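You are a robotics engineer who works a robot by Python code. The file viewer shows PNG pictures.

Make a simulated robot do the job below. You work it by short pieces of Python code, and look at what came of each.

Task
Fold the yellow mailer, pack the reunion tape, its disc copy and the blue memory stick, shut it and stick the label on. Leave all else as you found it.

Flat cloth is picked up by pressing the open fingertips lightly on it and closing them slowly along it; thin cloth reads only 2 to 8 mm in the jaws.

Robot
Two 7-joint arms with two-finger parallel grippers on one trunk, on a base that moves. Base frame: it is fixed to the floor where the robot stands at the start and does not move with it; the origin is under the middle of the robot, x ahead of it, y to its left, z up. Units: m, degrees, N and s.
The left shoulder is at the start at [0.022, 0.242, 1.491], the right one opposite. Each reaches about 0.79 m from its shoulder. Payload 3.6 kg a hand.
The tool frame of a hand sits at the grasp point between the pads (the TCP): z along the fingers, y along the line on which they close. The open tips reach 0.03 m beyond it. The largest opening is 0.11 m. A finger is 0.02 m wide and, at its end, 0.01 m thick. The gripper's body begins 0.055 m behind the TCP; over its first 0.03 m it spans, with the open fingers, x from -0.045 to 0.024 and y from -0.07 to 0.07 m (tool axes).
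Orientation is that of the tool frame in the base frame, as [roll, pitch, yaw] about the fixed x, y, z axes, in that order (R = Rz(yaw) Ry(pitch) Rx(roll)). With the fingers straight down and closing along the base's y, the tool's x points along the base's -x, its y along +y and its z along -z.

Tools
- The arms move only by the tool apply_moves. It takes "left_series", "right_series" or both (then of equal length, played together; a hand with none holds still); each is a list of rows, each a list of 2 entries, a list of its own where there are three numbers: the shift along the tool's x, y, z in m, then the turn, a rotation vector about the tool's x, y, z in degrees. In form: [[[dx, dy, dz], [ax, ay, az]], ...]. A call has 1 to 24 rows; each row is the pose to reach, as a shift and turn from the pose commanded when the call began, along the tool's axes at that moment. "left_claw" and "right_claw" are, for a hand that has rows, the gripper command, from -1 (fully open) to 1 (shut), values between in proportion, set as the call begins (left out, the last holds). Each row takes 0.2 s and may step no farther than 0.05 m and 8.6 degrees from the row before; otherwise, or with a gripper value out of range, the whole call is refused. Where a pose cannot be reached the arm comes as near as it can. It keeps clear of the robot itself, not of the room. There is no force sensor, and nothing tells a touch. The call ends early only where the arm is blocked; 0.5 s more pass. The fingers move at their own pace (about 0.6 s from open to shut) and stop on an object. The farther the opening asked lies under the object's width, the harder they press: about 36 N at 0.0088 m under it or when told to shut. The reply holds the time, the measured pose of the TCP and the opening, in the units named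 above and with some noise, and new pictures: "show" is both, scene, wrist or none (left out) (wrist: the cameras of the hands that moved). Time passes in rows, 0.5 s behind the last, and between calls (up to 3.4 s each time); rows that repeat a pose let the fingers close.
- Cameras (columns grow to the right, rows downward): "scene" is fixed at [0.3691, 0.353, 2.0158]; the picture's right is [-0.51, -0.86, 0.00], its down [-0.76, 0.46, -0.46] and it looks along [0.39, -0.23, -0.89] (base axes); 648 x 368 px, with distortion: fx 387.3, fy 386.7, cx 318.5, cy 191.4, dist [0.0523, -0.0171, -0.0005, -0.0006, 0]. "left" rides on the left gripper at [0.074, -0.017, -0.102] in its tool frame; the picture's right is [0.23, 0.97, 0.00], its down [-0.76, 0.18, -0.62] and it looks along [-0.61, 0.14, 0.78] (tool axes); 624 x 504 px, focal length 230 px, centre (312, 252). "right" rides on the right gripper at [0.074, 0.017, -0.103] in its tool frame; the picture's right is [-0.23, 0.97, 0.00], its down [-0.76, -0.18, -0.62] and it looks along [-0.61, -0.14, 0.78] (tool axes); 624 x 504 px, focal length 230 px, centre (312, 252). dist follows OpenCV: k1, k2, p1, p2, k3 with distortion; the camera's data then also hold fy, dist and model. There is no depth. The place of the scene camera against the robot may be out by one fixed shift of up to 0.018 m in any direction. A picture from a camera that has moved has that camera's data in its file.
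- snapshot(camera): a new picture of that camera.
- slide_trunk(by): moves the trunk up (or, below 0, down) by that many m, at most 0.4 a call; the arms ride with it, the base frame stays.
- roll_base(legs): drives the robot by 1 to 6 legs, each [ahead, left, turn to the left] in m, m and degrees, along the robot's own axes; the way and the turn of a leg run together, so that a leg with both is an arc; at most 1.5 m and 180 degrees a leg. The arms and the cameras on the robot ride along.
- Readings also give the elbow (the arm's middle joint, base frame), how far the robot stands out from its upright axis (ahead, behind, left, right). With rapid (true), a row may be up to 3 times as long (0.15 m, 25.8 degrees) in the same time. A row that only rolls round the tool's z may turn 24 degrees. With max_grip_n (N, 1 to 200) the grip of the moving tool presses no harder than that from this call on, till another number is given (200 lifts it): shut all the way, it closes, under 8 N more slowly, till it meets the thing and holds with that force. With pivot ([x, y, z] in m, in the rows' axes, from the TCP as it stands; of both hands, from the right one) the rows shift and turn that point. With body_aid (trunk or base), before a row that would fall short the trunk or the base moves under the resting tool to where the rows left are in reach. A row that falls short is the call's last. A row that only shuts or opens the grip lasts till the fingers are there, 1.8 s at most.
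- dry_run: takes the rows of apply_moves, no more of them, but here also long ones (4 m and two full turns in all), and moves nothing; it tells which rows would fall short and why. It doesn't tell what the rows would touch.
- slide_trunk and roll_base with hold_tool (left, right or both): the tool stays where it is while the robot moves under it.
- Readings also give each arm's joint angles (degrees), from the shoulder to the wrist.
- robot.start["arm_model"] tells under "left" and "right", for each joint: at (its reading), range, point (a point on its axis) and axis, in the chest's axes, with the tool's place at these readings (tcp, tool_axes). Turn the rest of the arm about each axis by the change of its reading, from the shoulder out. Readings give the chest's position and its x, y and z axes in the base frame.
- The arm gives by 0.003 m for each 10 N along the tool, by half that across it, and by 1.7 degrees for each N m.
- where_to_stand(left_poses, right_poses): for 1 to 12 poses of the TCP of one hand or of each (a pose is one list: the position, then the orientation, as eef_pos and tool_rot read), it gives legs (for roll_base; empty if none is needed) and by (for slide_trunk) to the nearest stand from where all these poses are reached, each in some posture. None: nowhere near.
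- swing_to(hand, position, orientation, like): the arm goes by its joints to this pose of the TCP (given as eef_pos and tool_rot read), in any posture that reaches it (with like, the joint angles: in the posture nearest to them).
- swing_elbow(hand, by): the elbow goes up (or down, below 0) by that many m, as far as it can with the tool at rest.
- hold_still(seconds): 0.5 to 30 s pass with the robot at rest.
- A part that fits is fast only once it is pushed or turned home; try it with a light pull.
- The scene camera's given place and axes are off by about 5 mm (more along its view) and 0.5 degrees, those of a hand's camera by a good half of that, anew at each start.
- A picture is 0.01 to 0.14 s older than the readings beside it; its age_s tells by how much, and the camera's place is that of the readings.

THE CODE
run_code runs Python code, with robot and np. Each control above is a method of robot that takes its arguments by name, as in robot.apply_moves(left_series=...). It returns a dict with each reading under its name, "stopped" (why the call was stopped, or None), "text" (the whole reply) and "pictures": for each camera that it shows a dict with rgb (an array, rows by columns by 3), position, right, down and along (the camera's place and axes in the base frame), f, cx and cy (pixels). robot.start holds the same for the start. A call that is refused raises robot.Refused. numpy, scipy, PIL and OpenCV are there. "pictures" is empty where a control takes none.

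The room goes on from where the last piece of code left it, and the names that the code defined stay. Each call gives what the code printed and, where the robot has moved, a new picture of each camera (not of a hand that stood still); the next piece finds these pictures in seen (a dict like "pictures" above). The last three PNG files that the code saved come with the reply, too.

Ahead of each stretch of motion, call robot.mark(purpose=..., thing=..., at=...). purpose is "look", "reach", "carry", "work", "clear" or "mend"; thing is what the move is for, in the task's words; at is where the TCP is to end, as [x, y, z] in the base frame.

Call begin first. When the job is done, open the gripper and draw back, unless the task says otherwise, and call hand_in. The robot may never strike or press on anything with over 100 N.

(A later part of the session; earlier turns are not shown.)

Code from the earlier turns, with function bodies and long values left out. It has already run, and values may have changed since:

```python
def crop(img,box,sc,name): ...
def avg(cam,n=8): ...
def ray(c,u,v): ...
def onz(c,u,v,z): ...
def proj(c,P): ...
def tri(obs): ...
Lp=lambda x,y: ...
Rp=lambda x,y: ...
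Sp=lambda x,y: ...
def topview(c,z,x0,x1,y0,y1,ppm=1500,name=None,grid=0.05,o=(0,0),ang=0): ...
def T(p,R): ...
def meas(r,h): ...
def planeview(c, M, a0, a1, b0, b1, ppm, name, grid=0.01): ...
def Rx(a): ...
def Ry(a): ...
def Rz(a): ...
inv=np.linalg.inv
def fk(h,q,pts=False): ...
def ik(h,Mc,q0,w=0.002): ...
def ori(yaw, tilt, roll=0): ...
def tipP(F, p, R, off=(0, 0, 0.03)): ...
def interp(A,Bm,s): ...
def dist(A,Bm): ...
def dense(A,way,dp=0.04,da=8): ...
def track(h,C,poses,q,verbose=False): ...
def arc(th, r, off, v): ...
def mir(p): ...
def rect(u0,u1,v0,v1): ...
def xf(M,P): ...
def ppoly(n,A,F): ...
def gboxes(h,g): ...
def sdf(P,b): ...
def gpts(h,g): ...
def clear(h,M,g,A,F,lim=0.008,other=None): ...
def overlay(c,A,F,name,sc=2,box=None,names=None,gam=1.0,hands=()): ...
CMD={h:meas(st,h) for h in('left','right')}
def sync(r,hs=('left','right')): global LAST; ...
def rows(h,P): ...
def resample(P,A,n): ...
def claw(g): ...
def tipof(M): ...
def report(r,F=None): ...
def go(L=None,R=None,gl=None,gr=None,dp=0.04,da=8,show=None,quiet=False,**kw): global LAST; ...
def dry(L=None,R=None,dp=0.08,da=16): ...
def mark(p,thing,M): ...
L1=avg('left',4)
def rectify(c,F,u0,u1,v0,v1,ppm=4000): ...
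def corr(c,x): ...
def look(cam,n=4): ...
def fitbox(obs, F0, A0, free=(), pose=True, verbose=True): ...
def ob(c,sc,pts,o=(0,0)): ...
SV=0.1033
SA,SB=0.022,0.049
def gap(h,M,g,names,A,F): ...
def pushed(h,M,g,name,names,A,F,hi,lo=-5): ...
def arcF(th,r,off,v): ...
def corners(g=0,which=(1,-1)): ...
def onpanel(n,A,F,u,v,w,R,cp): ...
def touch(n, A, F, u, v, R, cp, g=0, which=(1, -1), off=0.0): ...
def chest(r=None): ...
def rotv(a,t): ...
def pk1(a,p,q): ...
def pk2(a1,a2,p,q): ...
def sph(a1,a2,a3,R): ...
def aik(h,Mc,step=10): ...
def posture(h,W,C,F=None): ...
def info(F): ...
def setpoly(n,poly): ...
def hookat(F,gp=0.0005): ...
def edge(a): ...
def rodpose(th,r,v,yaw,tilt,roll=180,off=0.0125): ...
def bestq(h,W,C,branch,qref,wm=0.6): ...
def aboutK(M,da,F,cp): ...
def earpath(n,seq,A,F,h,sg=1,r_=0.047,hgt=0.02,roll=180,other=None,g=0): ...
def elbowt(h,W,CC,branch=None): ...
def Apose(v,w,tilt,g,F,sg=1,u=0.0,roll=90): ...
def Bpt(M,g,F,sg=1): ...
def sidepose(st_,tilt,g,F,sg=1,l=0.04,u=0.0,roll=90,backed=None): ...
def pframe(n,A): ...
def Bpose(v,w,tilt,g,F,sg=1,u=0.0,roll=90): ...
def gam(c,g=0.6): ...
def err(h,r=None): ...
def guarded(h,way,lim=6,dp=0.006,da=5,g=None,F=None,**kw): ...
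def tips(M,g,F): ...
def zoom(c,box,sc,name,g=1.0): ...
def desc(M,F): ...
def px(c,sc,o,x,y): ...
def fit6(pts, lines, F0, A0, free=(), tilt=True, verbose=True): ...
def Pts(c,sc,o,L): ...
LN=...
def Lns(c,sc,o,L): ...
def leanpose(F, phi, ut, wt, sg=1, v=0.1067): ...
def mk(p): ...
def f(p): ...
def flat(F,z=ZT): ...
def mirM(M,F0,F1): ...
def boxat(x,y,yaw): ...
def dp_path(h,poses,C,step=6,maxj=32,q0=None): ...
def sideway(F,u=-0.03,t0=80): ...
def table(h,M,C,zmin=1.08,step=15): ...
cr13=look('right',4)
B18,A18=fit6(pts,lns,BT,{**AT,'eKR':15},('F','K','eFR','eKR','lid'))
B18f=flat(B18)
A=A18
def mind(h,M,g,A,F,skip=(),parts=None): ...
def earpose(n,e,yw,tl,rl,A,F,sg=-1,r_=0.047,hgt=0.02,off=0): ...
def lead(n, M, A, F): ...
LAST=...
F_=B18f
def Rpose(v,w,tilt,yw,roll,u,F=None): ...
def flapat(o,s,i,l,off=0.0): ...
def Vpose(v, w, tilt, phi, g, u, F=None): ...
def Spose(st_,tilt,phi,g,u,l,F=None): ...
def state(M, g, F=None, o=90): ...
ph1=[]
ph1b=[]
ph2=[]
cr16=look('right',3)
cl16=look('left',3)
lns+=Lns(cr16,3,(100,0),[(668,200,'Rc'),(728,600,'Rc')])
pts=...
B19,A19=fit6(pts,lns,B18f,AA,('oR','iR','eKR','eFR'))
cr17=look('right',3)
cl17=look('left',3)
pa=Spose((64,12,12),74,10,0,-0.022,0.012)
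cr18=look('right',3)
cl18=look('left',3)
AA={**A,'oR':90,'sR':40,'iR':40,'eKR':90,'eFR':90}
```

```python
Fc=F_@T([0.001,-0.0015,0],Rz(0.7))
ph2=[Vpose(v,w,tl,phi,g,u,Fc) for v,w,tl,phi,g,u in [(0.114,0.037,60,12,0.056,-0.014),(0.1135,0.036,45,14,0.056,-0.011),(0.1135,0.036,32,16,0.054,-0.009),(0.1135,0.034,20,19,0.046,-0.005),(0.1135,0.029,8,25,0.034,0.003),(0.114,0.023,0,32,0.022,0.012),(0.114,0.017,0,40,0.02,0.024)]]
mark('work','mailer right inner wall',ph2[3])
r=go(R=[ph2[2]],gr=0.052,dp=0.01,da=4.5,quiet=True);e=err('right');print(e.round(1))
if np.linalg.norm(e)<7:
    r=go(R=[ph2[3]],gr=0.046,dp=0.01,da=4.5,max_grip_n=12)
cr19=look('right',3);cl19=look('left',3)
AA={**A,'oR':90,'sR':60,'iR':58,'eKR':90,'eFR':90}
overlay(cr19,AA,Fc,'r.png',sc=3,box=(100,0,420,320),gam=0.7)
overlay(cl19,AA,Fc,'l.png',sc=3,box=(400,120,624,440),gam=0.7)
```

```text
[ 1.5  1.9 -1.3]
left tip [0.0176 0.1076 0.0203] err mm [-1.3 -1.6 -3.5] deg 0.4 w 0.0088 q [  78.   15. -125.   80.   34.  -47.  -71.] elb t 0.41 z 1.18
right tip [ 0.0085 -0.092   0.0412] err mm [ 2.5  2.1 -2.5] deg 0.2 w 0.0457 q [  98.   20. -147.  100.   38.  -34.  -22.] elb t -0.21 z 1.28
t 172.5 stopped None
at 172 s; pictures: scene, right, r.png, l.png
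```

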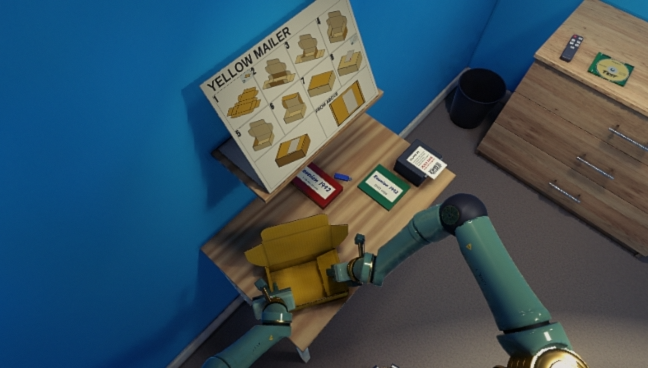

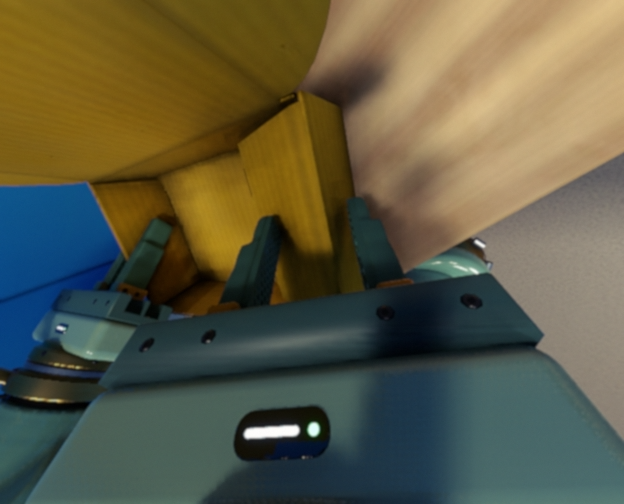

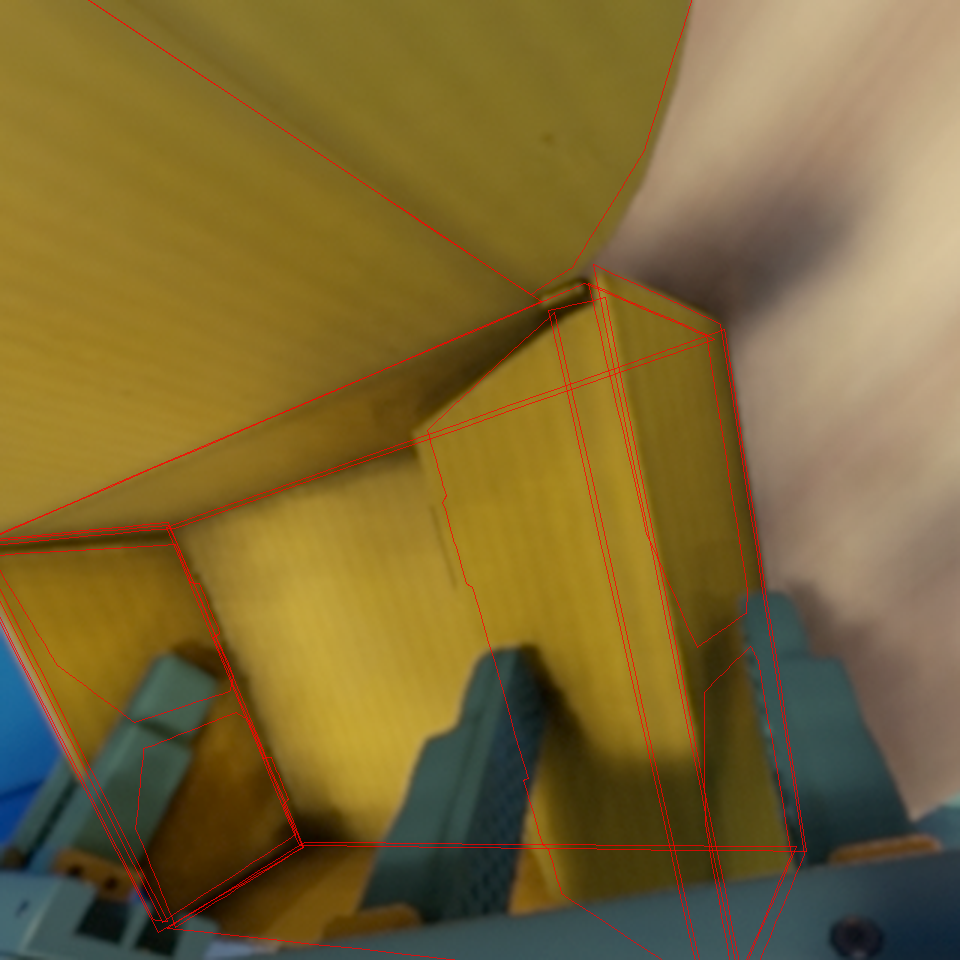

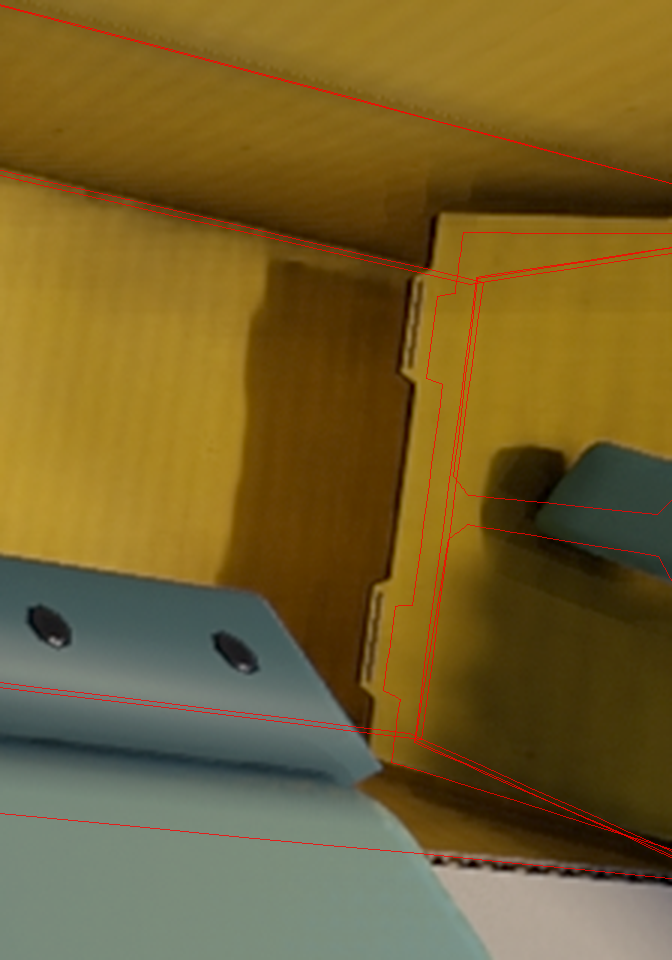

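```python
print(robot.dry_run(right_series=rows('right',ph2[4:]+[leanpose(Fc,40,0.028,0.0,sg=-1)]))['text'])
mark('work','mailer right inner wall',ph2[6])
r=go(R=[ph2[4]],gr=0.033,dp=0.01,da=4.5,max_grip_n=12,quiet=True);e=err('right');print(e.round(1),r['right_width'])
if np.linalg.norm(e)<7:
    r=go(R=ph2[5:],gr=0.021,dp=0.008,da=4,max_grip_n=12)
cr20=look('right',3);cl20=look('left',3)
AA={**A,'oR':90,'sR':84,'iR':86,'eKR':90,'eFR':90}
overlay(cr20,AA,Fc,'r.png',sc=3,box=(100,0,420,320),gam=0.7)
zoom(cl20,(480,160,624,420),4.5,'l.png',0.6)
print(xf(inv(Fc)@meas(LAST,'right'),[[-0.009,0,0.03],[-0.024,0,-0.055]]))
```

```text
every row is in reach
[ 2.7  1.4 -2.2] 0.0354
left tip [0.0184 0.1084 0.0216] err mm [-0.5 -0.8 -2.2] deg 0.7 w 0.0089 q [  78.   15. -125.   79.   35.  -47.  -70.] elb t 0.40 z 1.19
right tip [ 0.032  -0.0995  0.0239] err mm [-1.8  5.6  1.9] deg 1.1 w 0.0237 q [  86.   12. -139.   93.   52.  -74.  -22.] elb t -0.17 z 1.22
t 175.1 stopped None
[[ 0.0229 -0.0984  0.0181]
 [-0.0431 -0.1001  0.0738]]
at 175 s; pictures: scene, right, r.png, l.png
```

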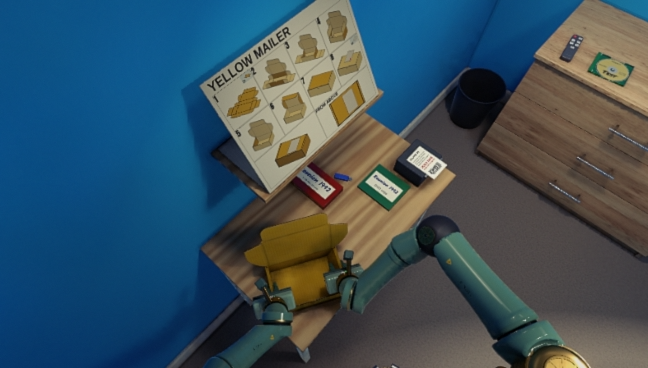

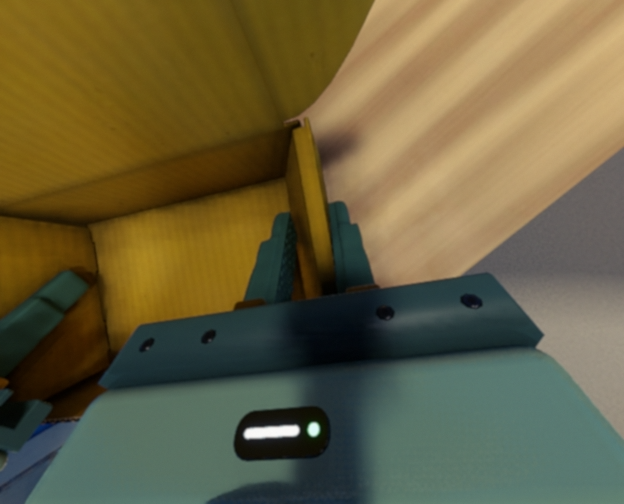

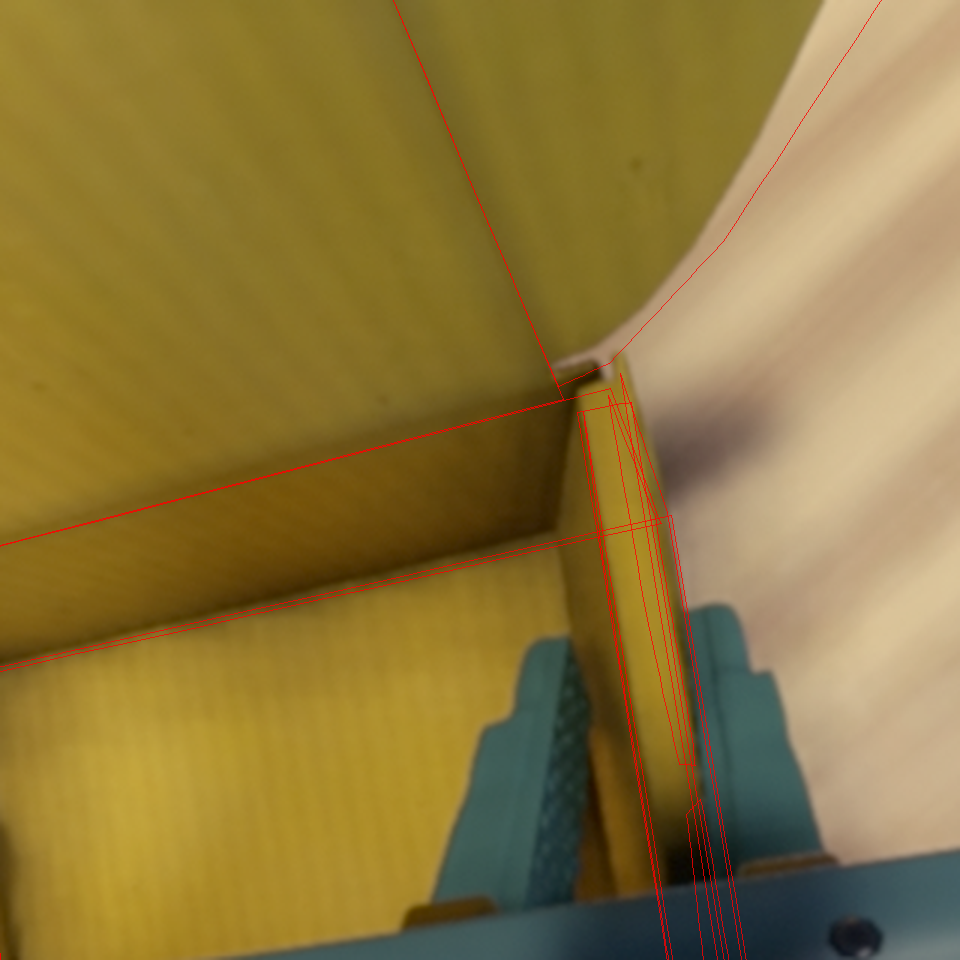

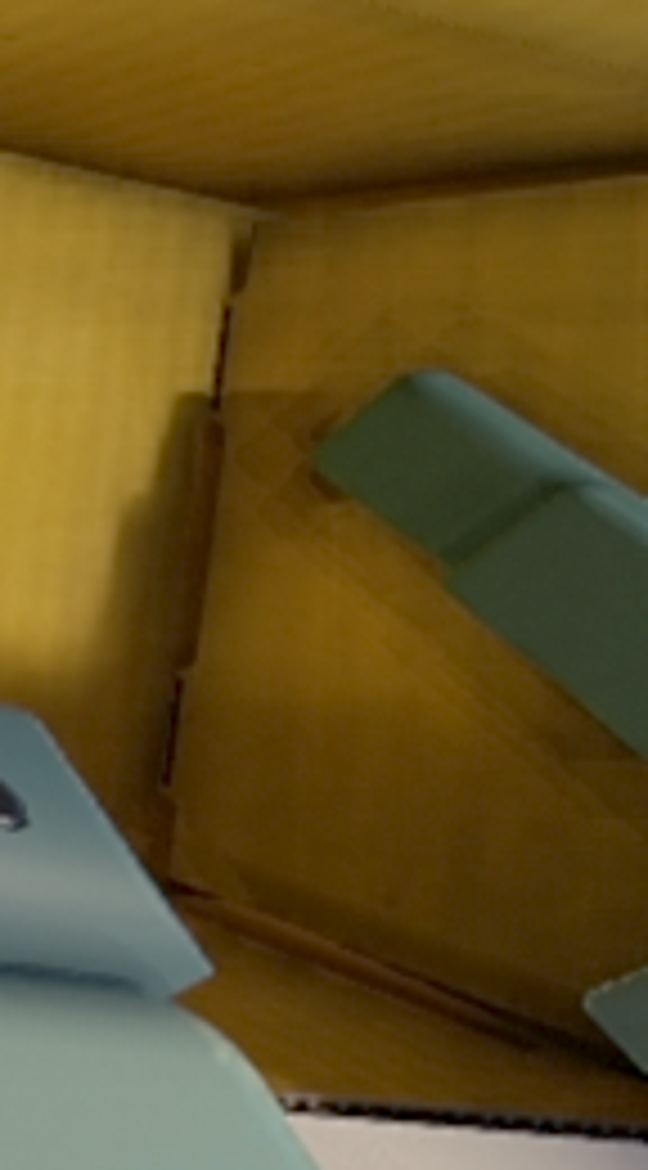

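```python
Q1=leanpose(Fc,40,0.024,0.015,sg=-1,v=0.1105)
Q2=leanpose(Fc,40,0.025,0.010,sg=-1,v=0.1115)
mark('work','mailer right inner wall',Q2)
r=go(R=[Q1,Q1,Q2],gr=0.0,dp=0.0018,da=4,max_grip_n=12)
print(xf(inv(Fc)@meas(LAST,'right'),[[-0.009,0,0.03],[-0.024,0,-0.055]]))
cr21=look('right',4);cl21=look('left',4)
zoom(cr21,(240,100,380,300),5,'r.png',0.6)
zoom(cl21,(480,160,624,420),4.5,'l.png',0.6)
```

```text
left tip [0.0174 0.107  0.021 ] err mm [-1.5 -2.2 -2.8] deg 1.0 w 0.0089 q [  78.   14. -125.   79.   35.  -47.  -70.] elb t 0.40 z 1.19
right tip [ 0.033  -0.1014  0.0249] err mm [-1.3 11.2  9.2] deg 1.7 w 0.0229 q [  78.   20. -126.   94.   47.  -81.  -30.] elb t -0.20 z 1.19
t 177.0 stopped None
[[ 0.0239 -0.1003  0.0191]
 [-0.0427 -0.1024  0.0739]]
at 177 s; pictures: scene, r.png, l.png
```

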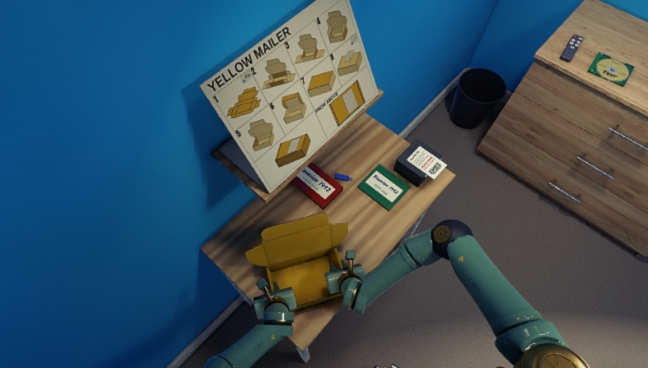

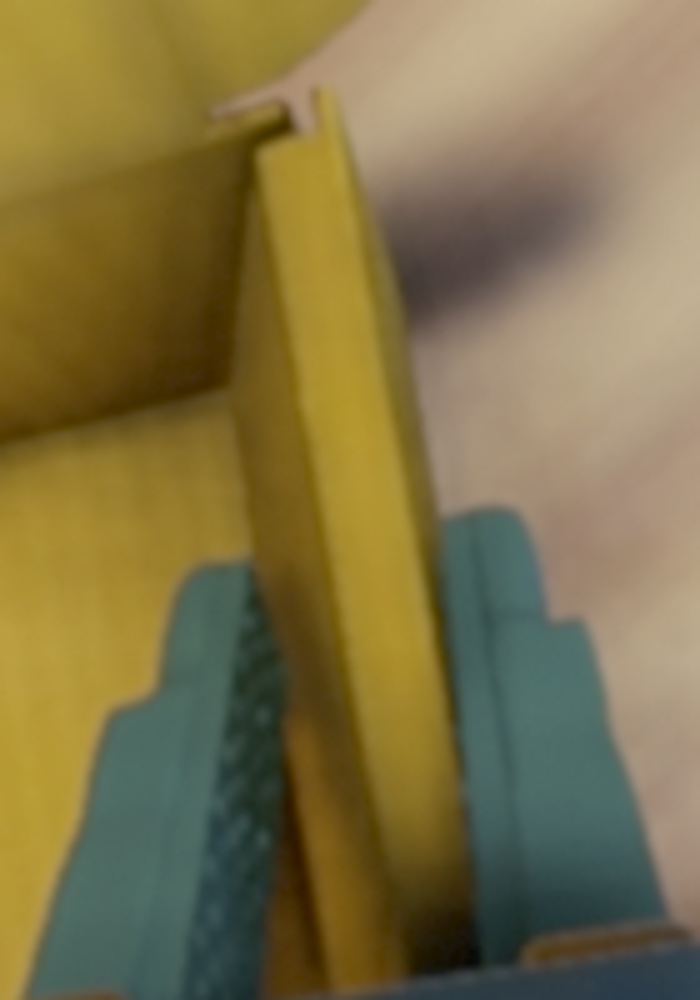

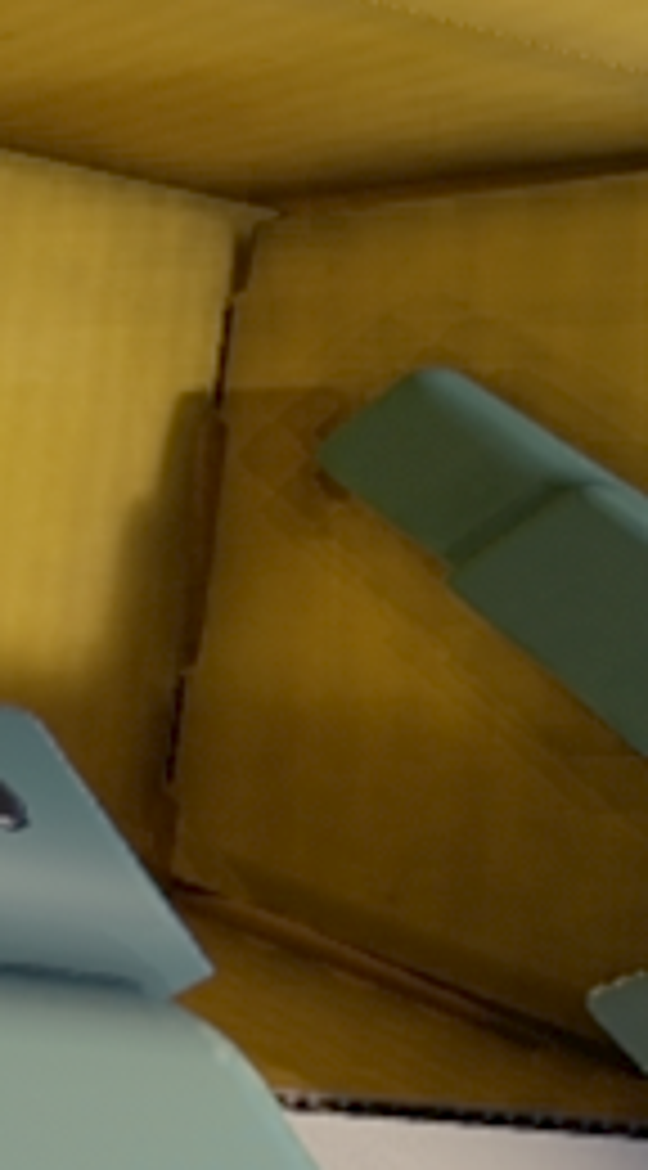

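```python
Q3=leanpose(Fc,40,0.024,0.0245,sg=-1,v=0.1105)
mark('work','mailer right inner wall',Q3)
r=go(R=[Q3],gr=0.0,dp=0.003,da=4,max_grip_n=18)
print(xf(inv(Fc)@meas(LAST,'right'),[[-0.009,0,0.03],[-0.024,0,-0.055]]))
cr22=look('right',4);cl22=look('left',4)
zoom(cr22,(240,100,380,300),5,'r.png',0.6)
zoom(cl22,(480,160,624,420),4.5,'l.png',0.6)
```

```text
left tip [0.0188 0.1043 0.0203] err mm [-0.1 -4.9 -3.5] deg 0.7 w 0.0089 q [  78.   14. -125.   80.   36.  -46.  -71.] elb t 0.40 z 1.18
right tip [ 0.0328 -0.1075  0.0289] err mm [-0.4  4.1 -1.4] deg 1.0 w 0.0165 q [  77.   22. -124.   95.   48.  -83.  -32.] elb t -0.21 z 1.18
t 179.0 stopped None
[[ 0.0236 -0.1063  0.0231]
 [-0.0425 -0.1078  0.0785]]
at 179 s; pictures: scene, right, r.png, l.png
```

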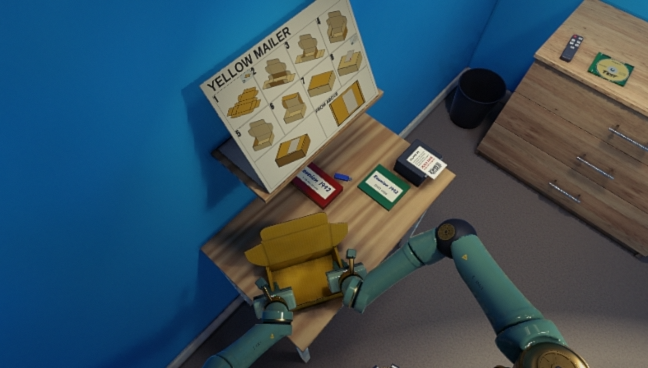

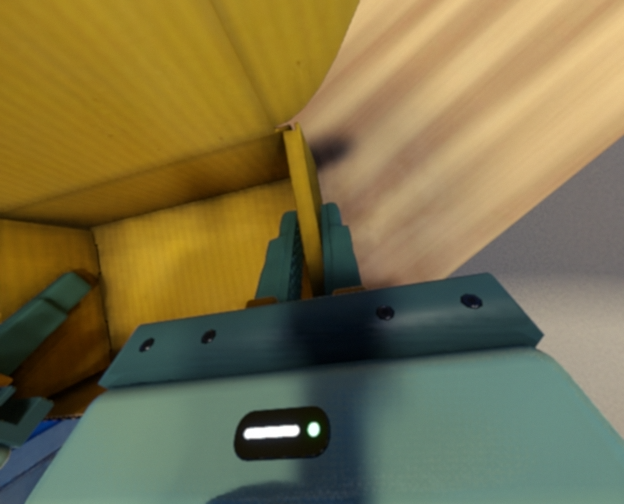

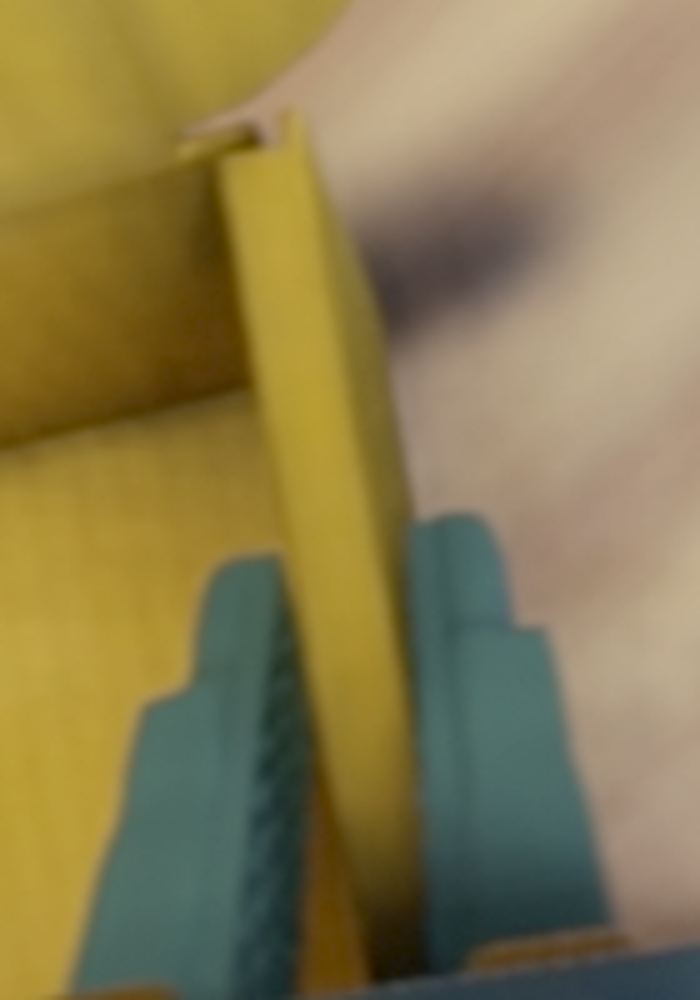

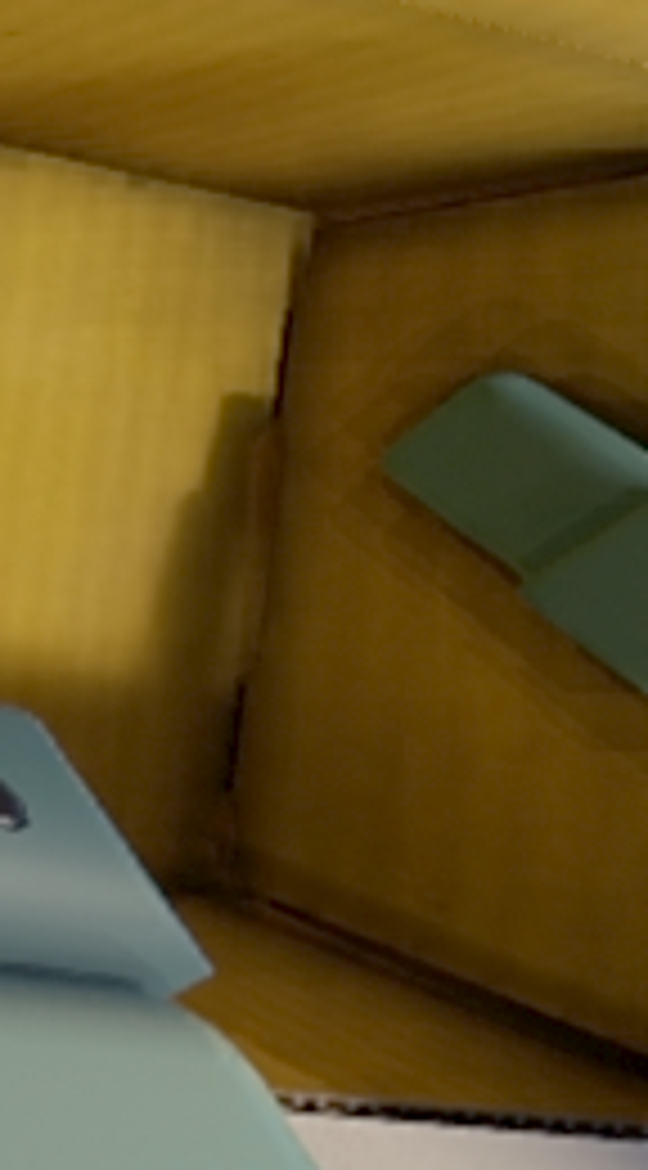

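```python
Q4=leanpose(Fc,40,0.024,0.027,sg=-1,v=0.1115)
r=go(R=[Q4,Q4,Q4],gr=0.0,dp=0.001,da=4,max_grip_n=28)
print(xf(inv(Fc)@meas(LAST,'right'),[[-0.009,0,0.03],[-0.024,0,-0.055]]))
cr23=look('right',4);cl23=look('left',4)
zoom(cr23,(240,100,380,300),5,'r.png',0.6)
zoom(cl23,(480,160,624,420),4.5,'l.png',0.6)
```

```text
left tip [0.0182 0.108  0.0212] err mm [-0.7 -1.2 -2.6] deg 1.0 w 0.0089 q [  79.   14. -125.   80.   36.  -46.  -71.] elb t 0.40 z 1.19
right tip [ 0.0327 -0.1086  0.0296] err mm [-0.6  4.1 -3.2] deg 0.8 w 0.0089 q [  78.   22. -124.   95.   49.  -84.  -33.] elb t -0.21 z 1.18
t 180.6 stopped None
[[ 0.0235 -0.1075  0.0238]
 [-0.0426 -0.1082  0.0794]]
at 181 s; pictures: scene, right, r.png, l.png
```

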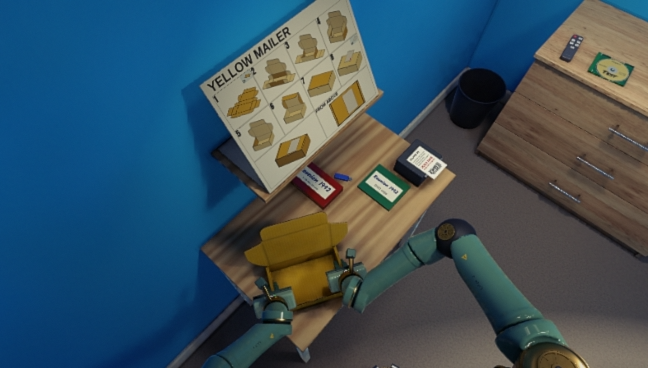

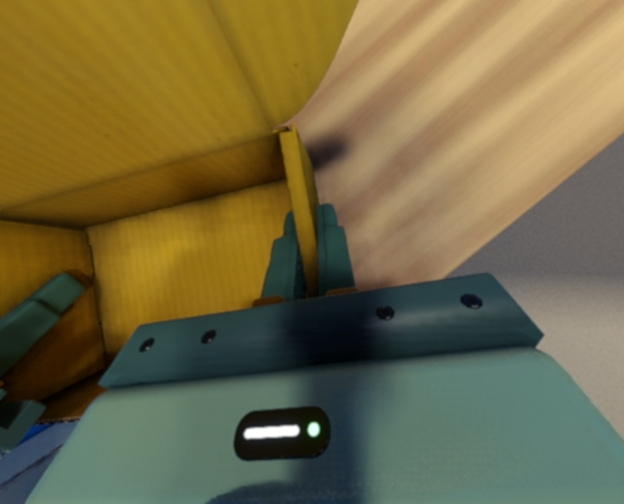

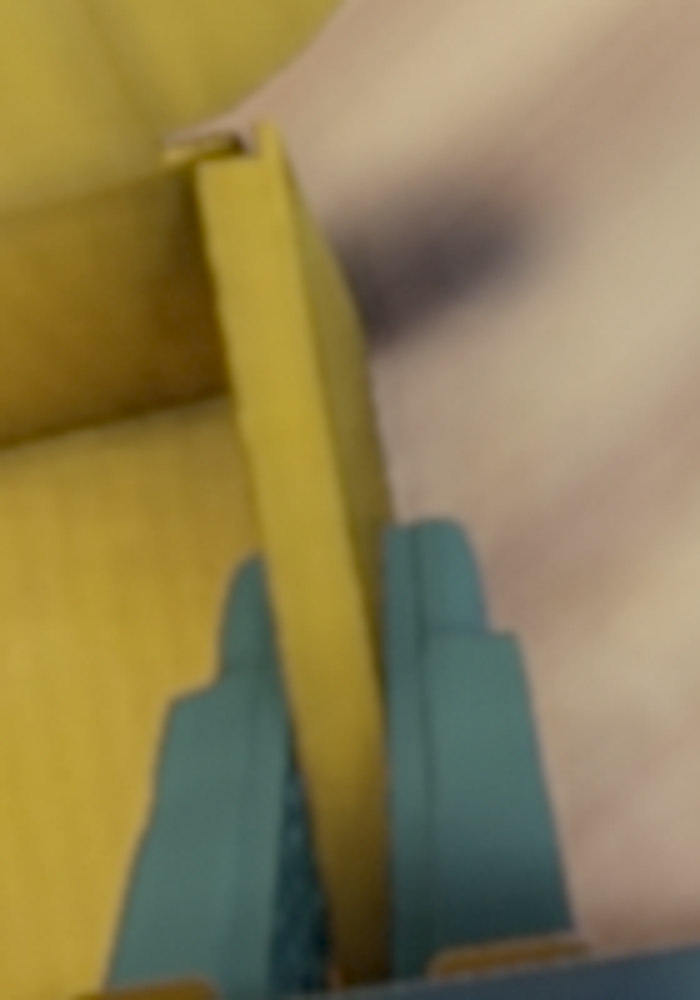

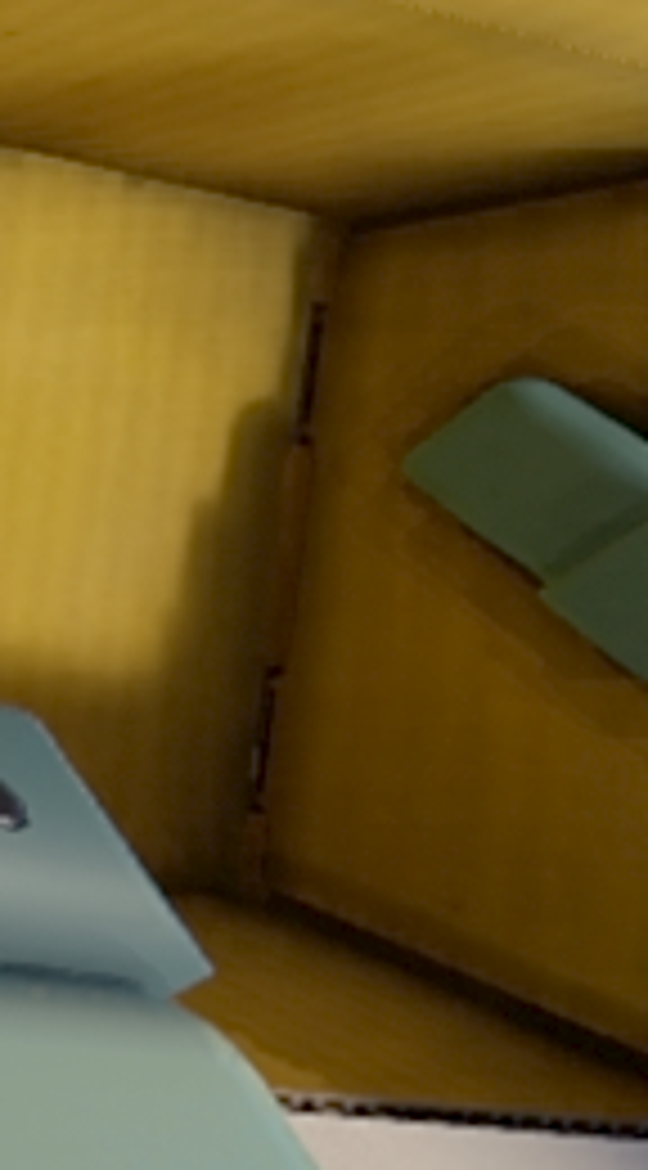

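```python
Q5=leanpose(Fc,40,0.025,0.012,sg=-1,v=0.1105)
Q6=leanpose(Fc,40,0.026,-0.002,sg=-1,v=0.1105)
mark('work','mailer right inner wall',leanpose(Fc,40,0.025,0.008,sg=-1))
r=go(R=dense(CMD['right'],[Q5],0.005,5)+dense(Q5,[Q6],0.0028,5),gr=0.0,dp=0.006,da=4,max_grip_n=10)
print(xf(inv(Fc)@meas(LAST,'right'),[[-0.009,0,0.03],[-0.024,0,-0.055]]))
cr24=look('right',4);cl24=look('left',4)
zoom(cr24,(240,100,380,300),5,'r.png',0.6)
zoom(cl24,(480,160,624,420),4.5,'l.png',0.6)
```

```text
left tip [0.0183 0.1085 0.0208] err mm [-0.6 -0.7 -3. ] deg 1.0 w 0.0089 q [  78.   14. -125.   79.   35.  -47.  -70.] elb t 0.40 z 1.18
right tip [ 0.0334 -0.1057  0.0159] err mm [-1.8  5.9 12.1] deg 1.9 w 0.0096 q [  76.   21. -123.   92.   49.  -80.  -35.] elb t -0.21 z 1.18
t 183.0 stopped None
[[ 0.0241 -0.1047  0.0103]
 [-0.0404 -0.1055  0.0677]]
at 183 s; pictures: scene, right, r.png, l.png
```

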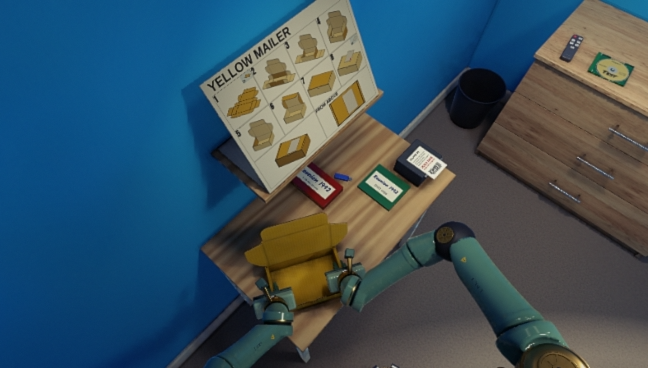

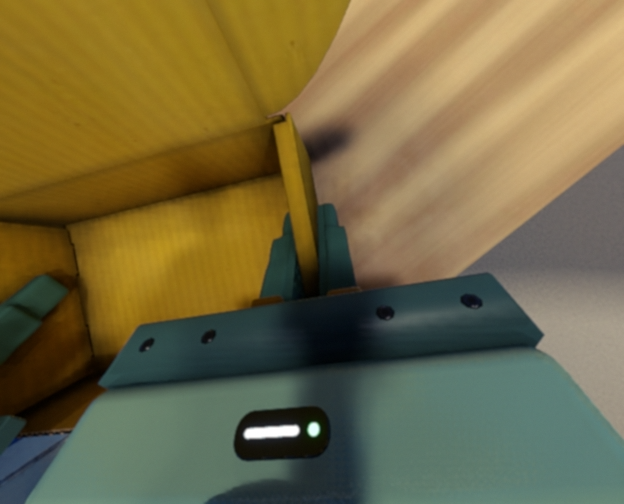

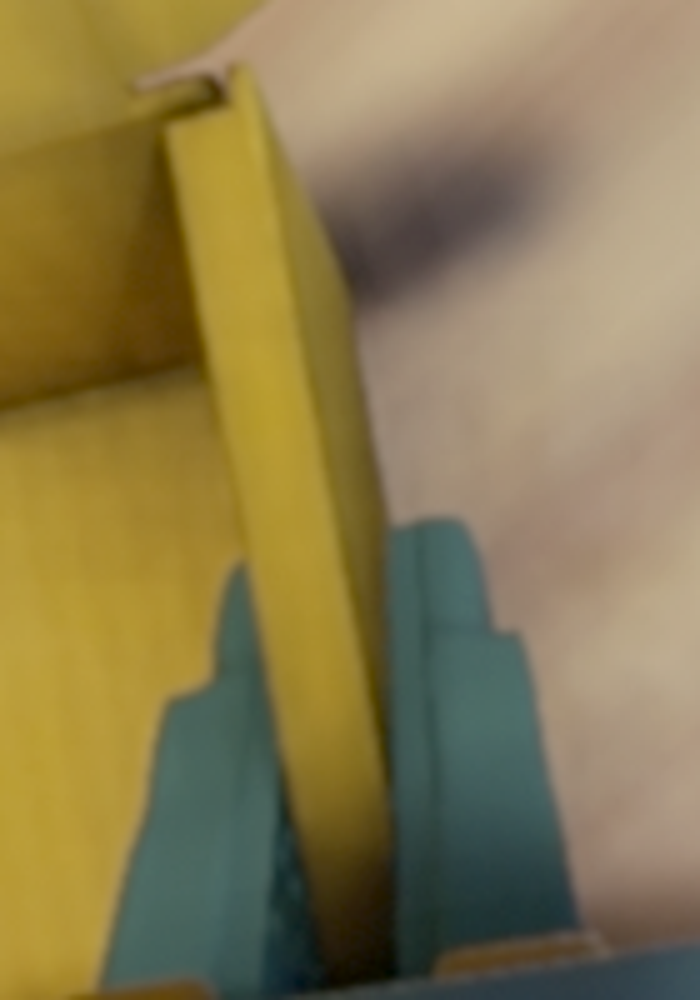

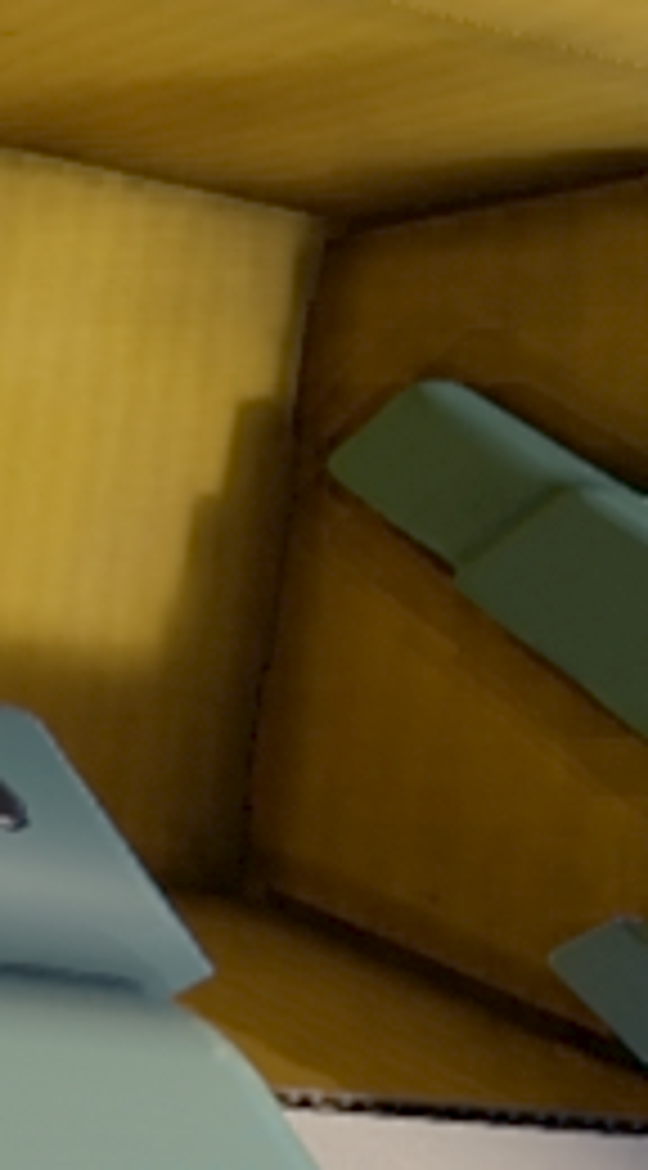

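```python
mark('clear','mailer right wall',leanpose(Fc,40,0.02,0.022,sg=-1))
r=go(R=[leanpose(Fc,40,0.025,0.008,sg=-1,v=0.1095)],dp=0.006,quiet=True)
r=go(R=[leanpose(Fc,40,0.022,0.022,sg=-1,v=0.109)],gr=0.036,dp=0.007,max_grip_n=200)
cr25=look('right',4);cl25=look('left',4);cs25=look('scene',6)
zoom(cr25,(0,100,380,440),3,'r.png',0.6)
zoom(cl25,(480,160,624,420),4.5,'l.png',0.6)
zoom(cs25,(200,100,480,340),4.5,'s.png',0.8)
```

```text
left tip [0.017  0.1086 0.021 ] err mm [-1.9 -0.6 -2.8] deg 0.8 w 0.0088 q [  79.   15. -125.   80.   35.  -46.  -72.] elb t 0.40 z 1.19
right tip [ 0.0336 -0.1091  0.0263] err mm [ 2.4  1.  -1.5] deg 0.2 w 0.0366 q [  77.   22. -123.   95.   49.  -84.  -33.] elb t -0.21 z 1.18
t 184.6 stopped None
at 185 s; pictures: scene, right, r.png, l.png, s.png
```

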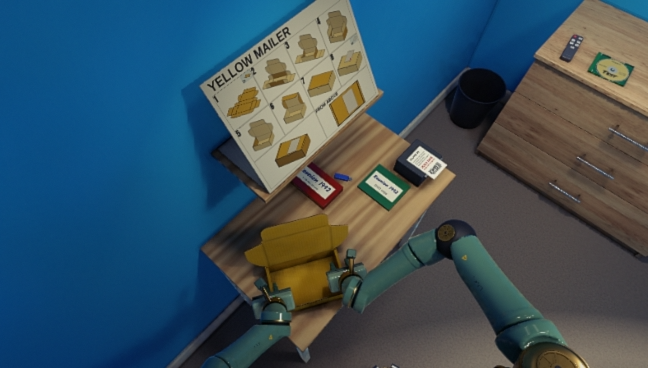

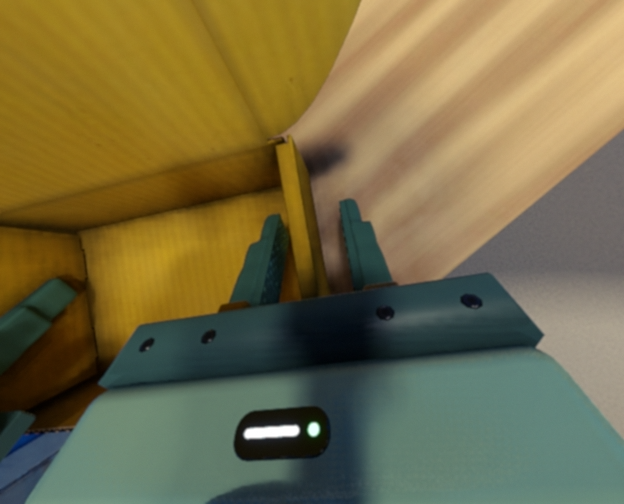

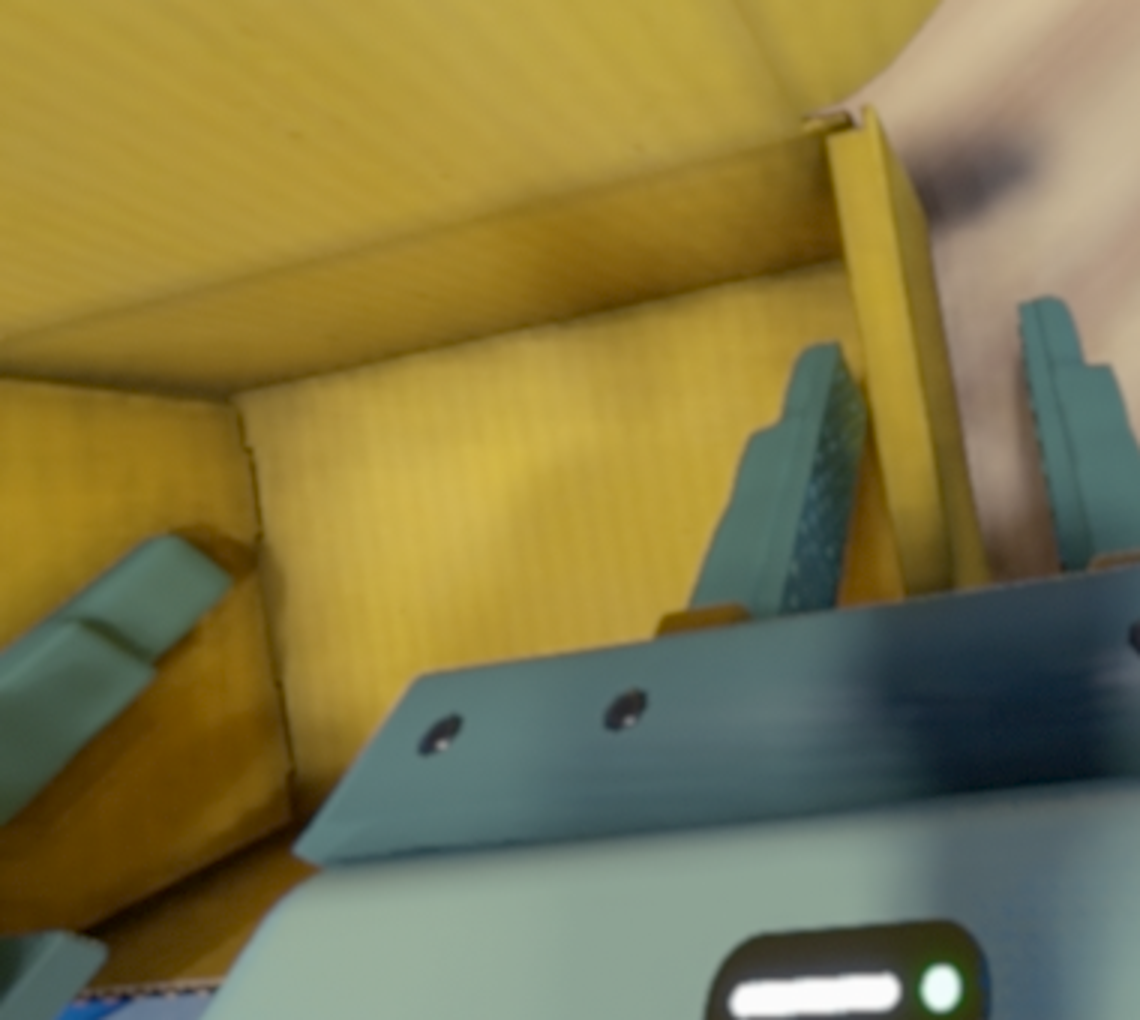

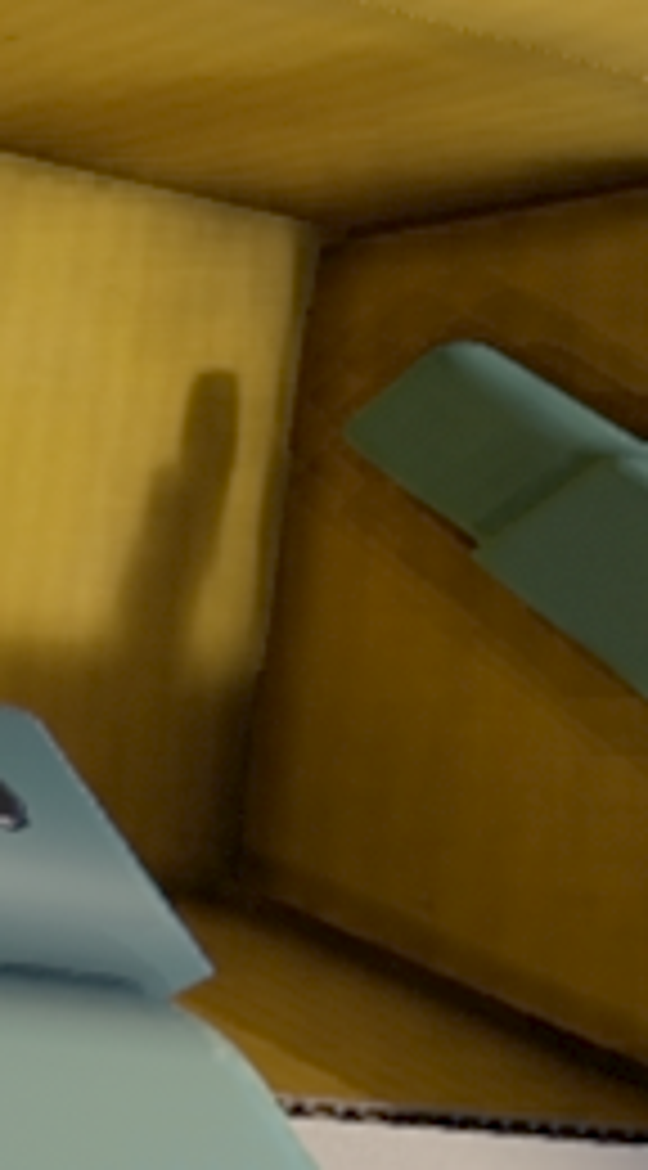

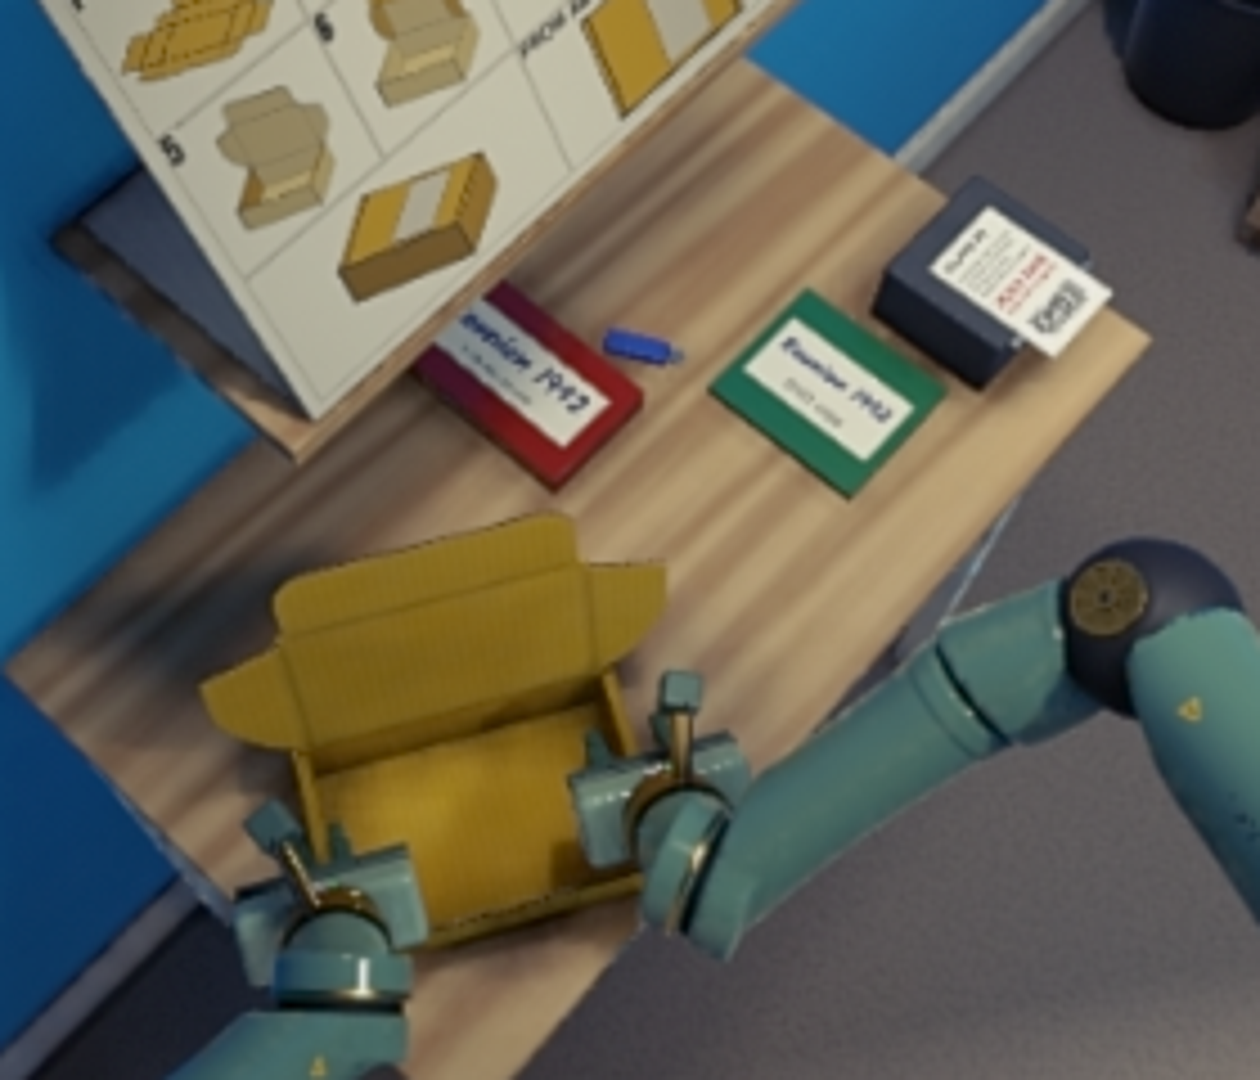

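```python
zoom(cs25,(280,130,460,230),7.5,'s.png',0.8)
zoom(cr13,(480,0,624,460),2.6,'r.png',0.8)
zoom(L1,(440,0,624,200),6,'l.png',0.7)
```

```text
at 185 s; pictures: s.png, r.png, l.png
```

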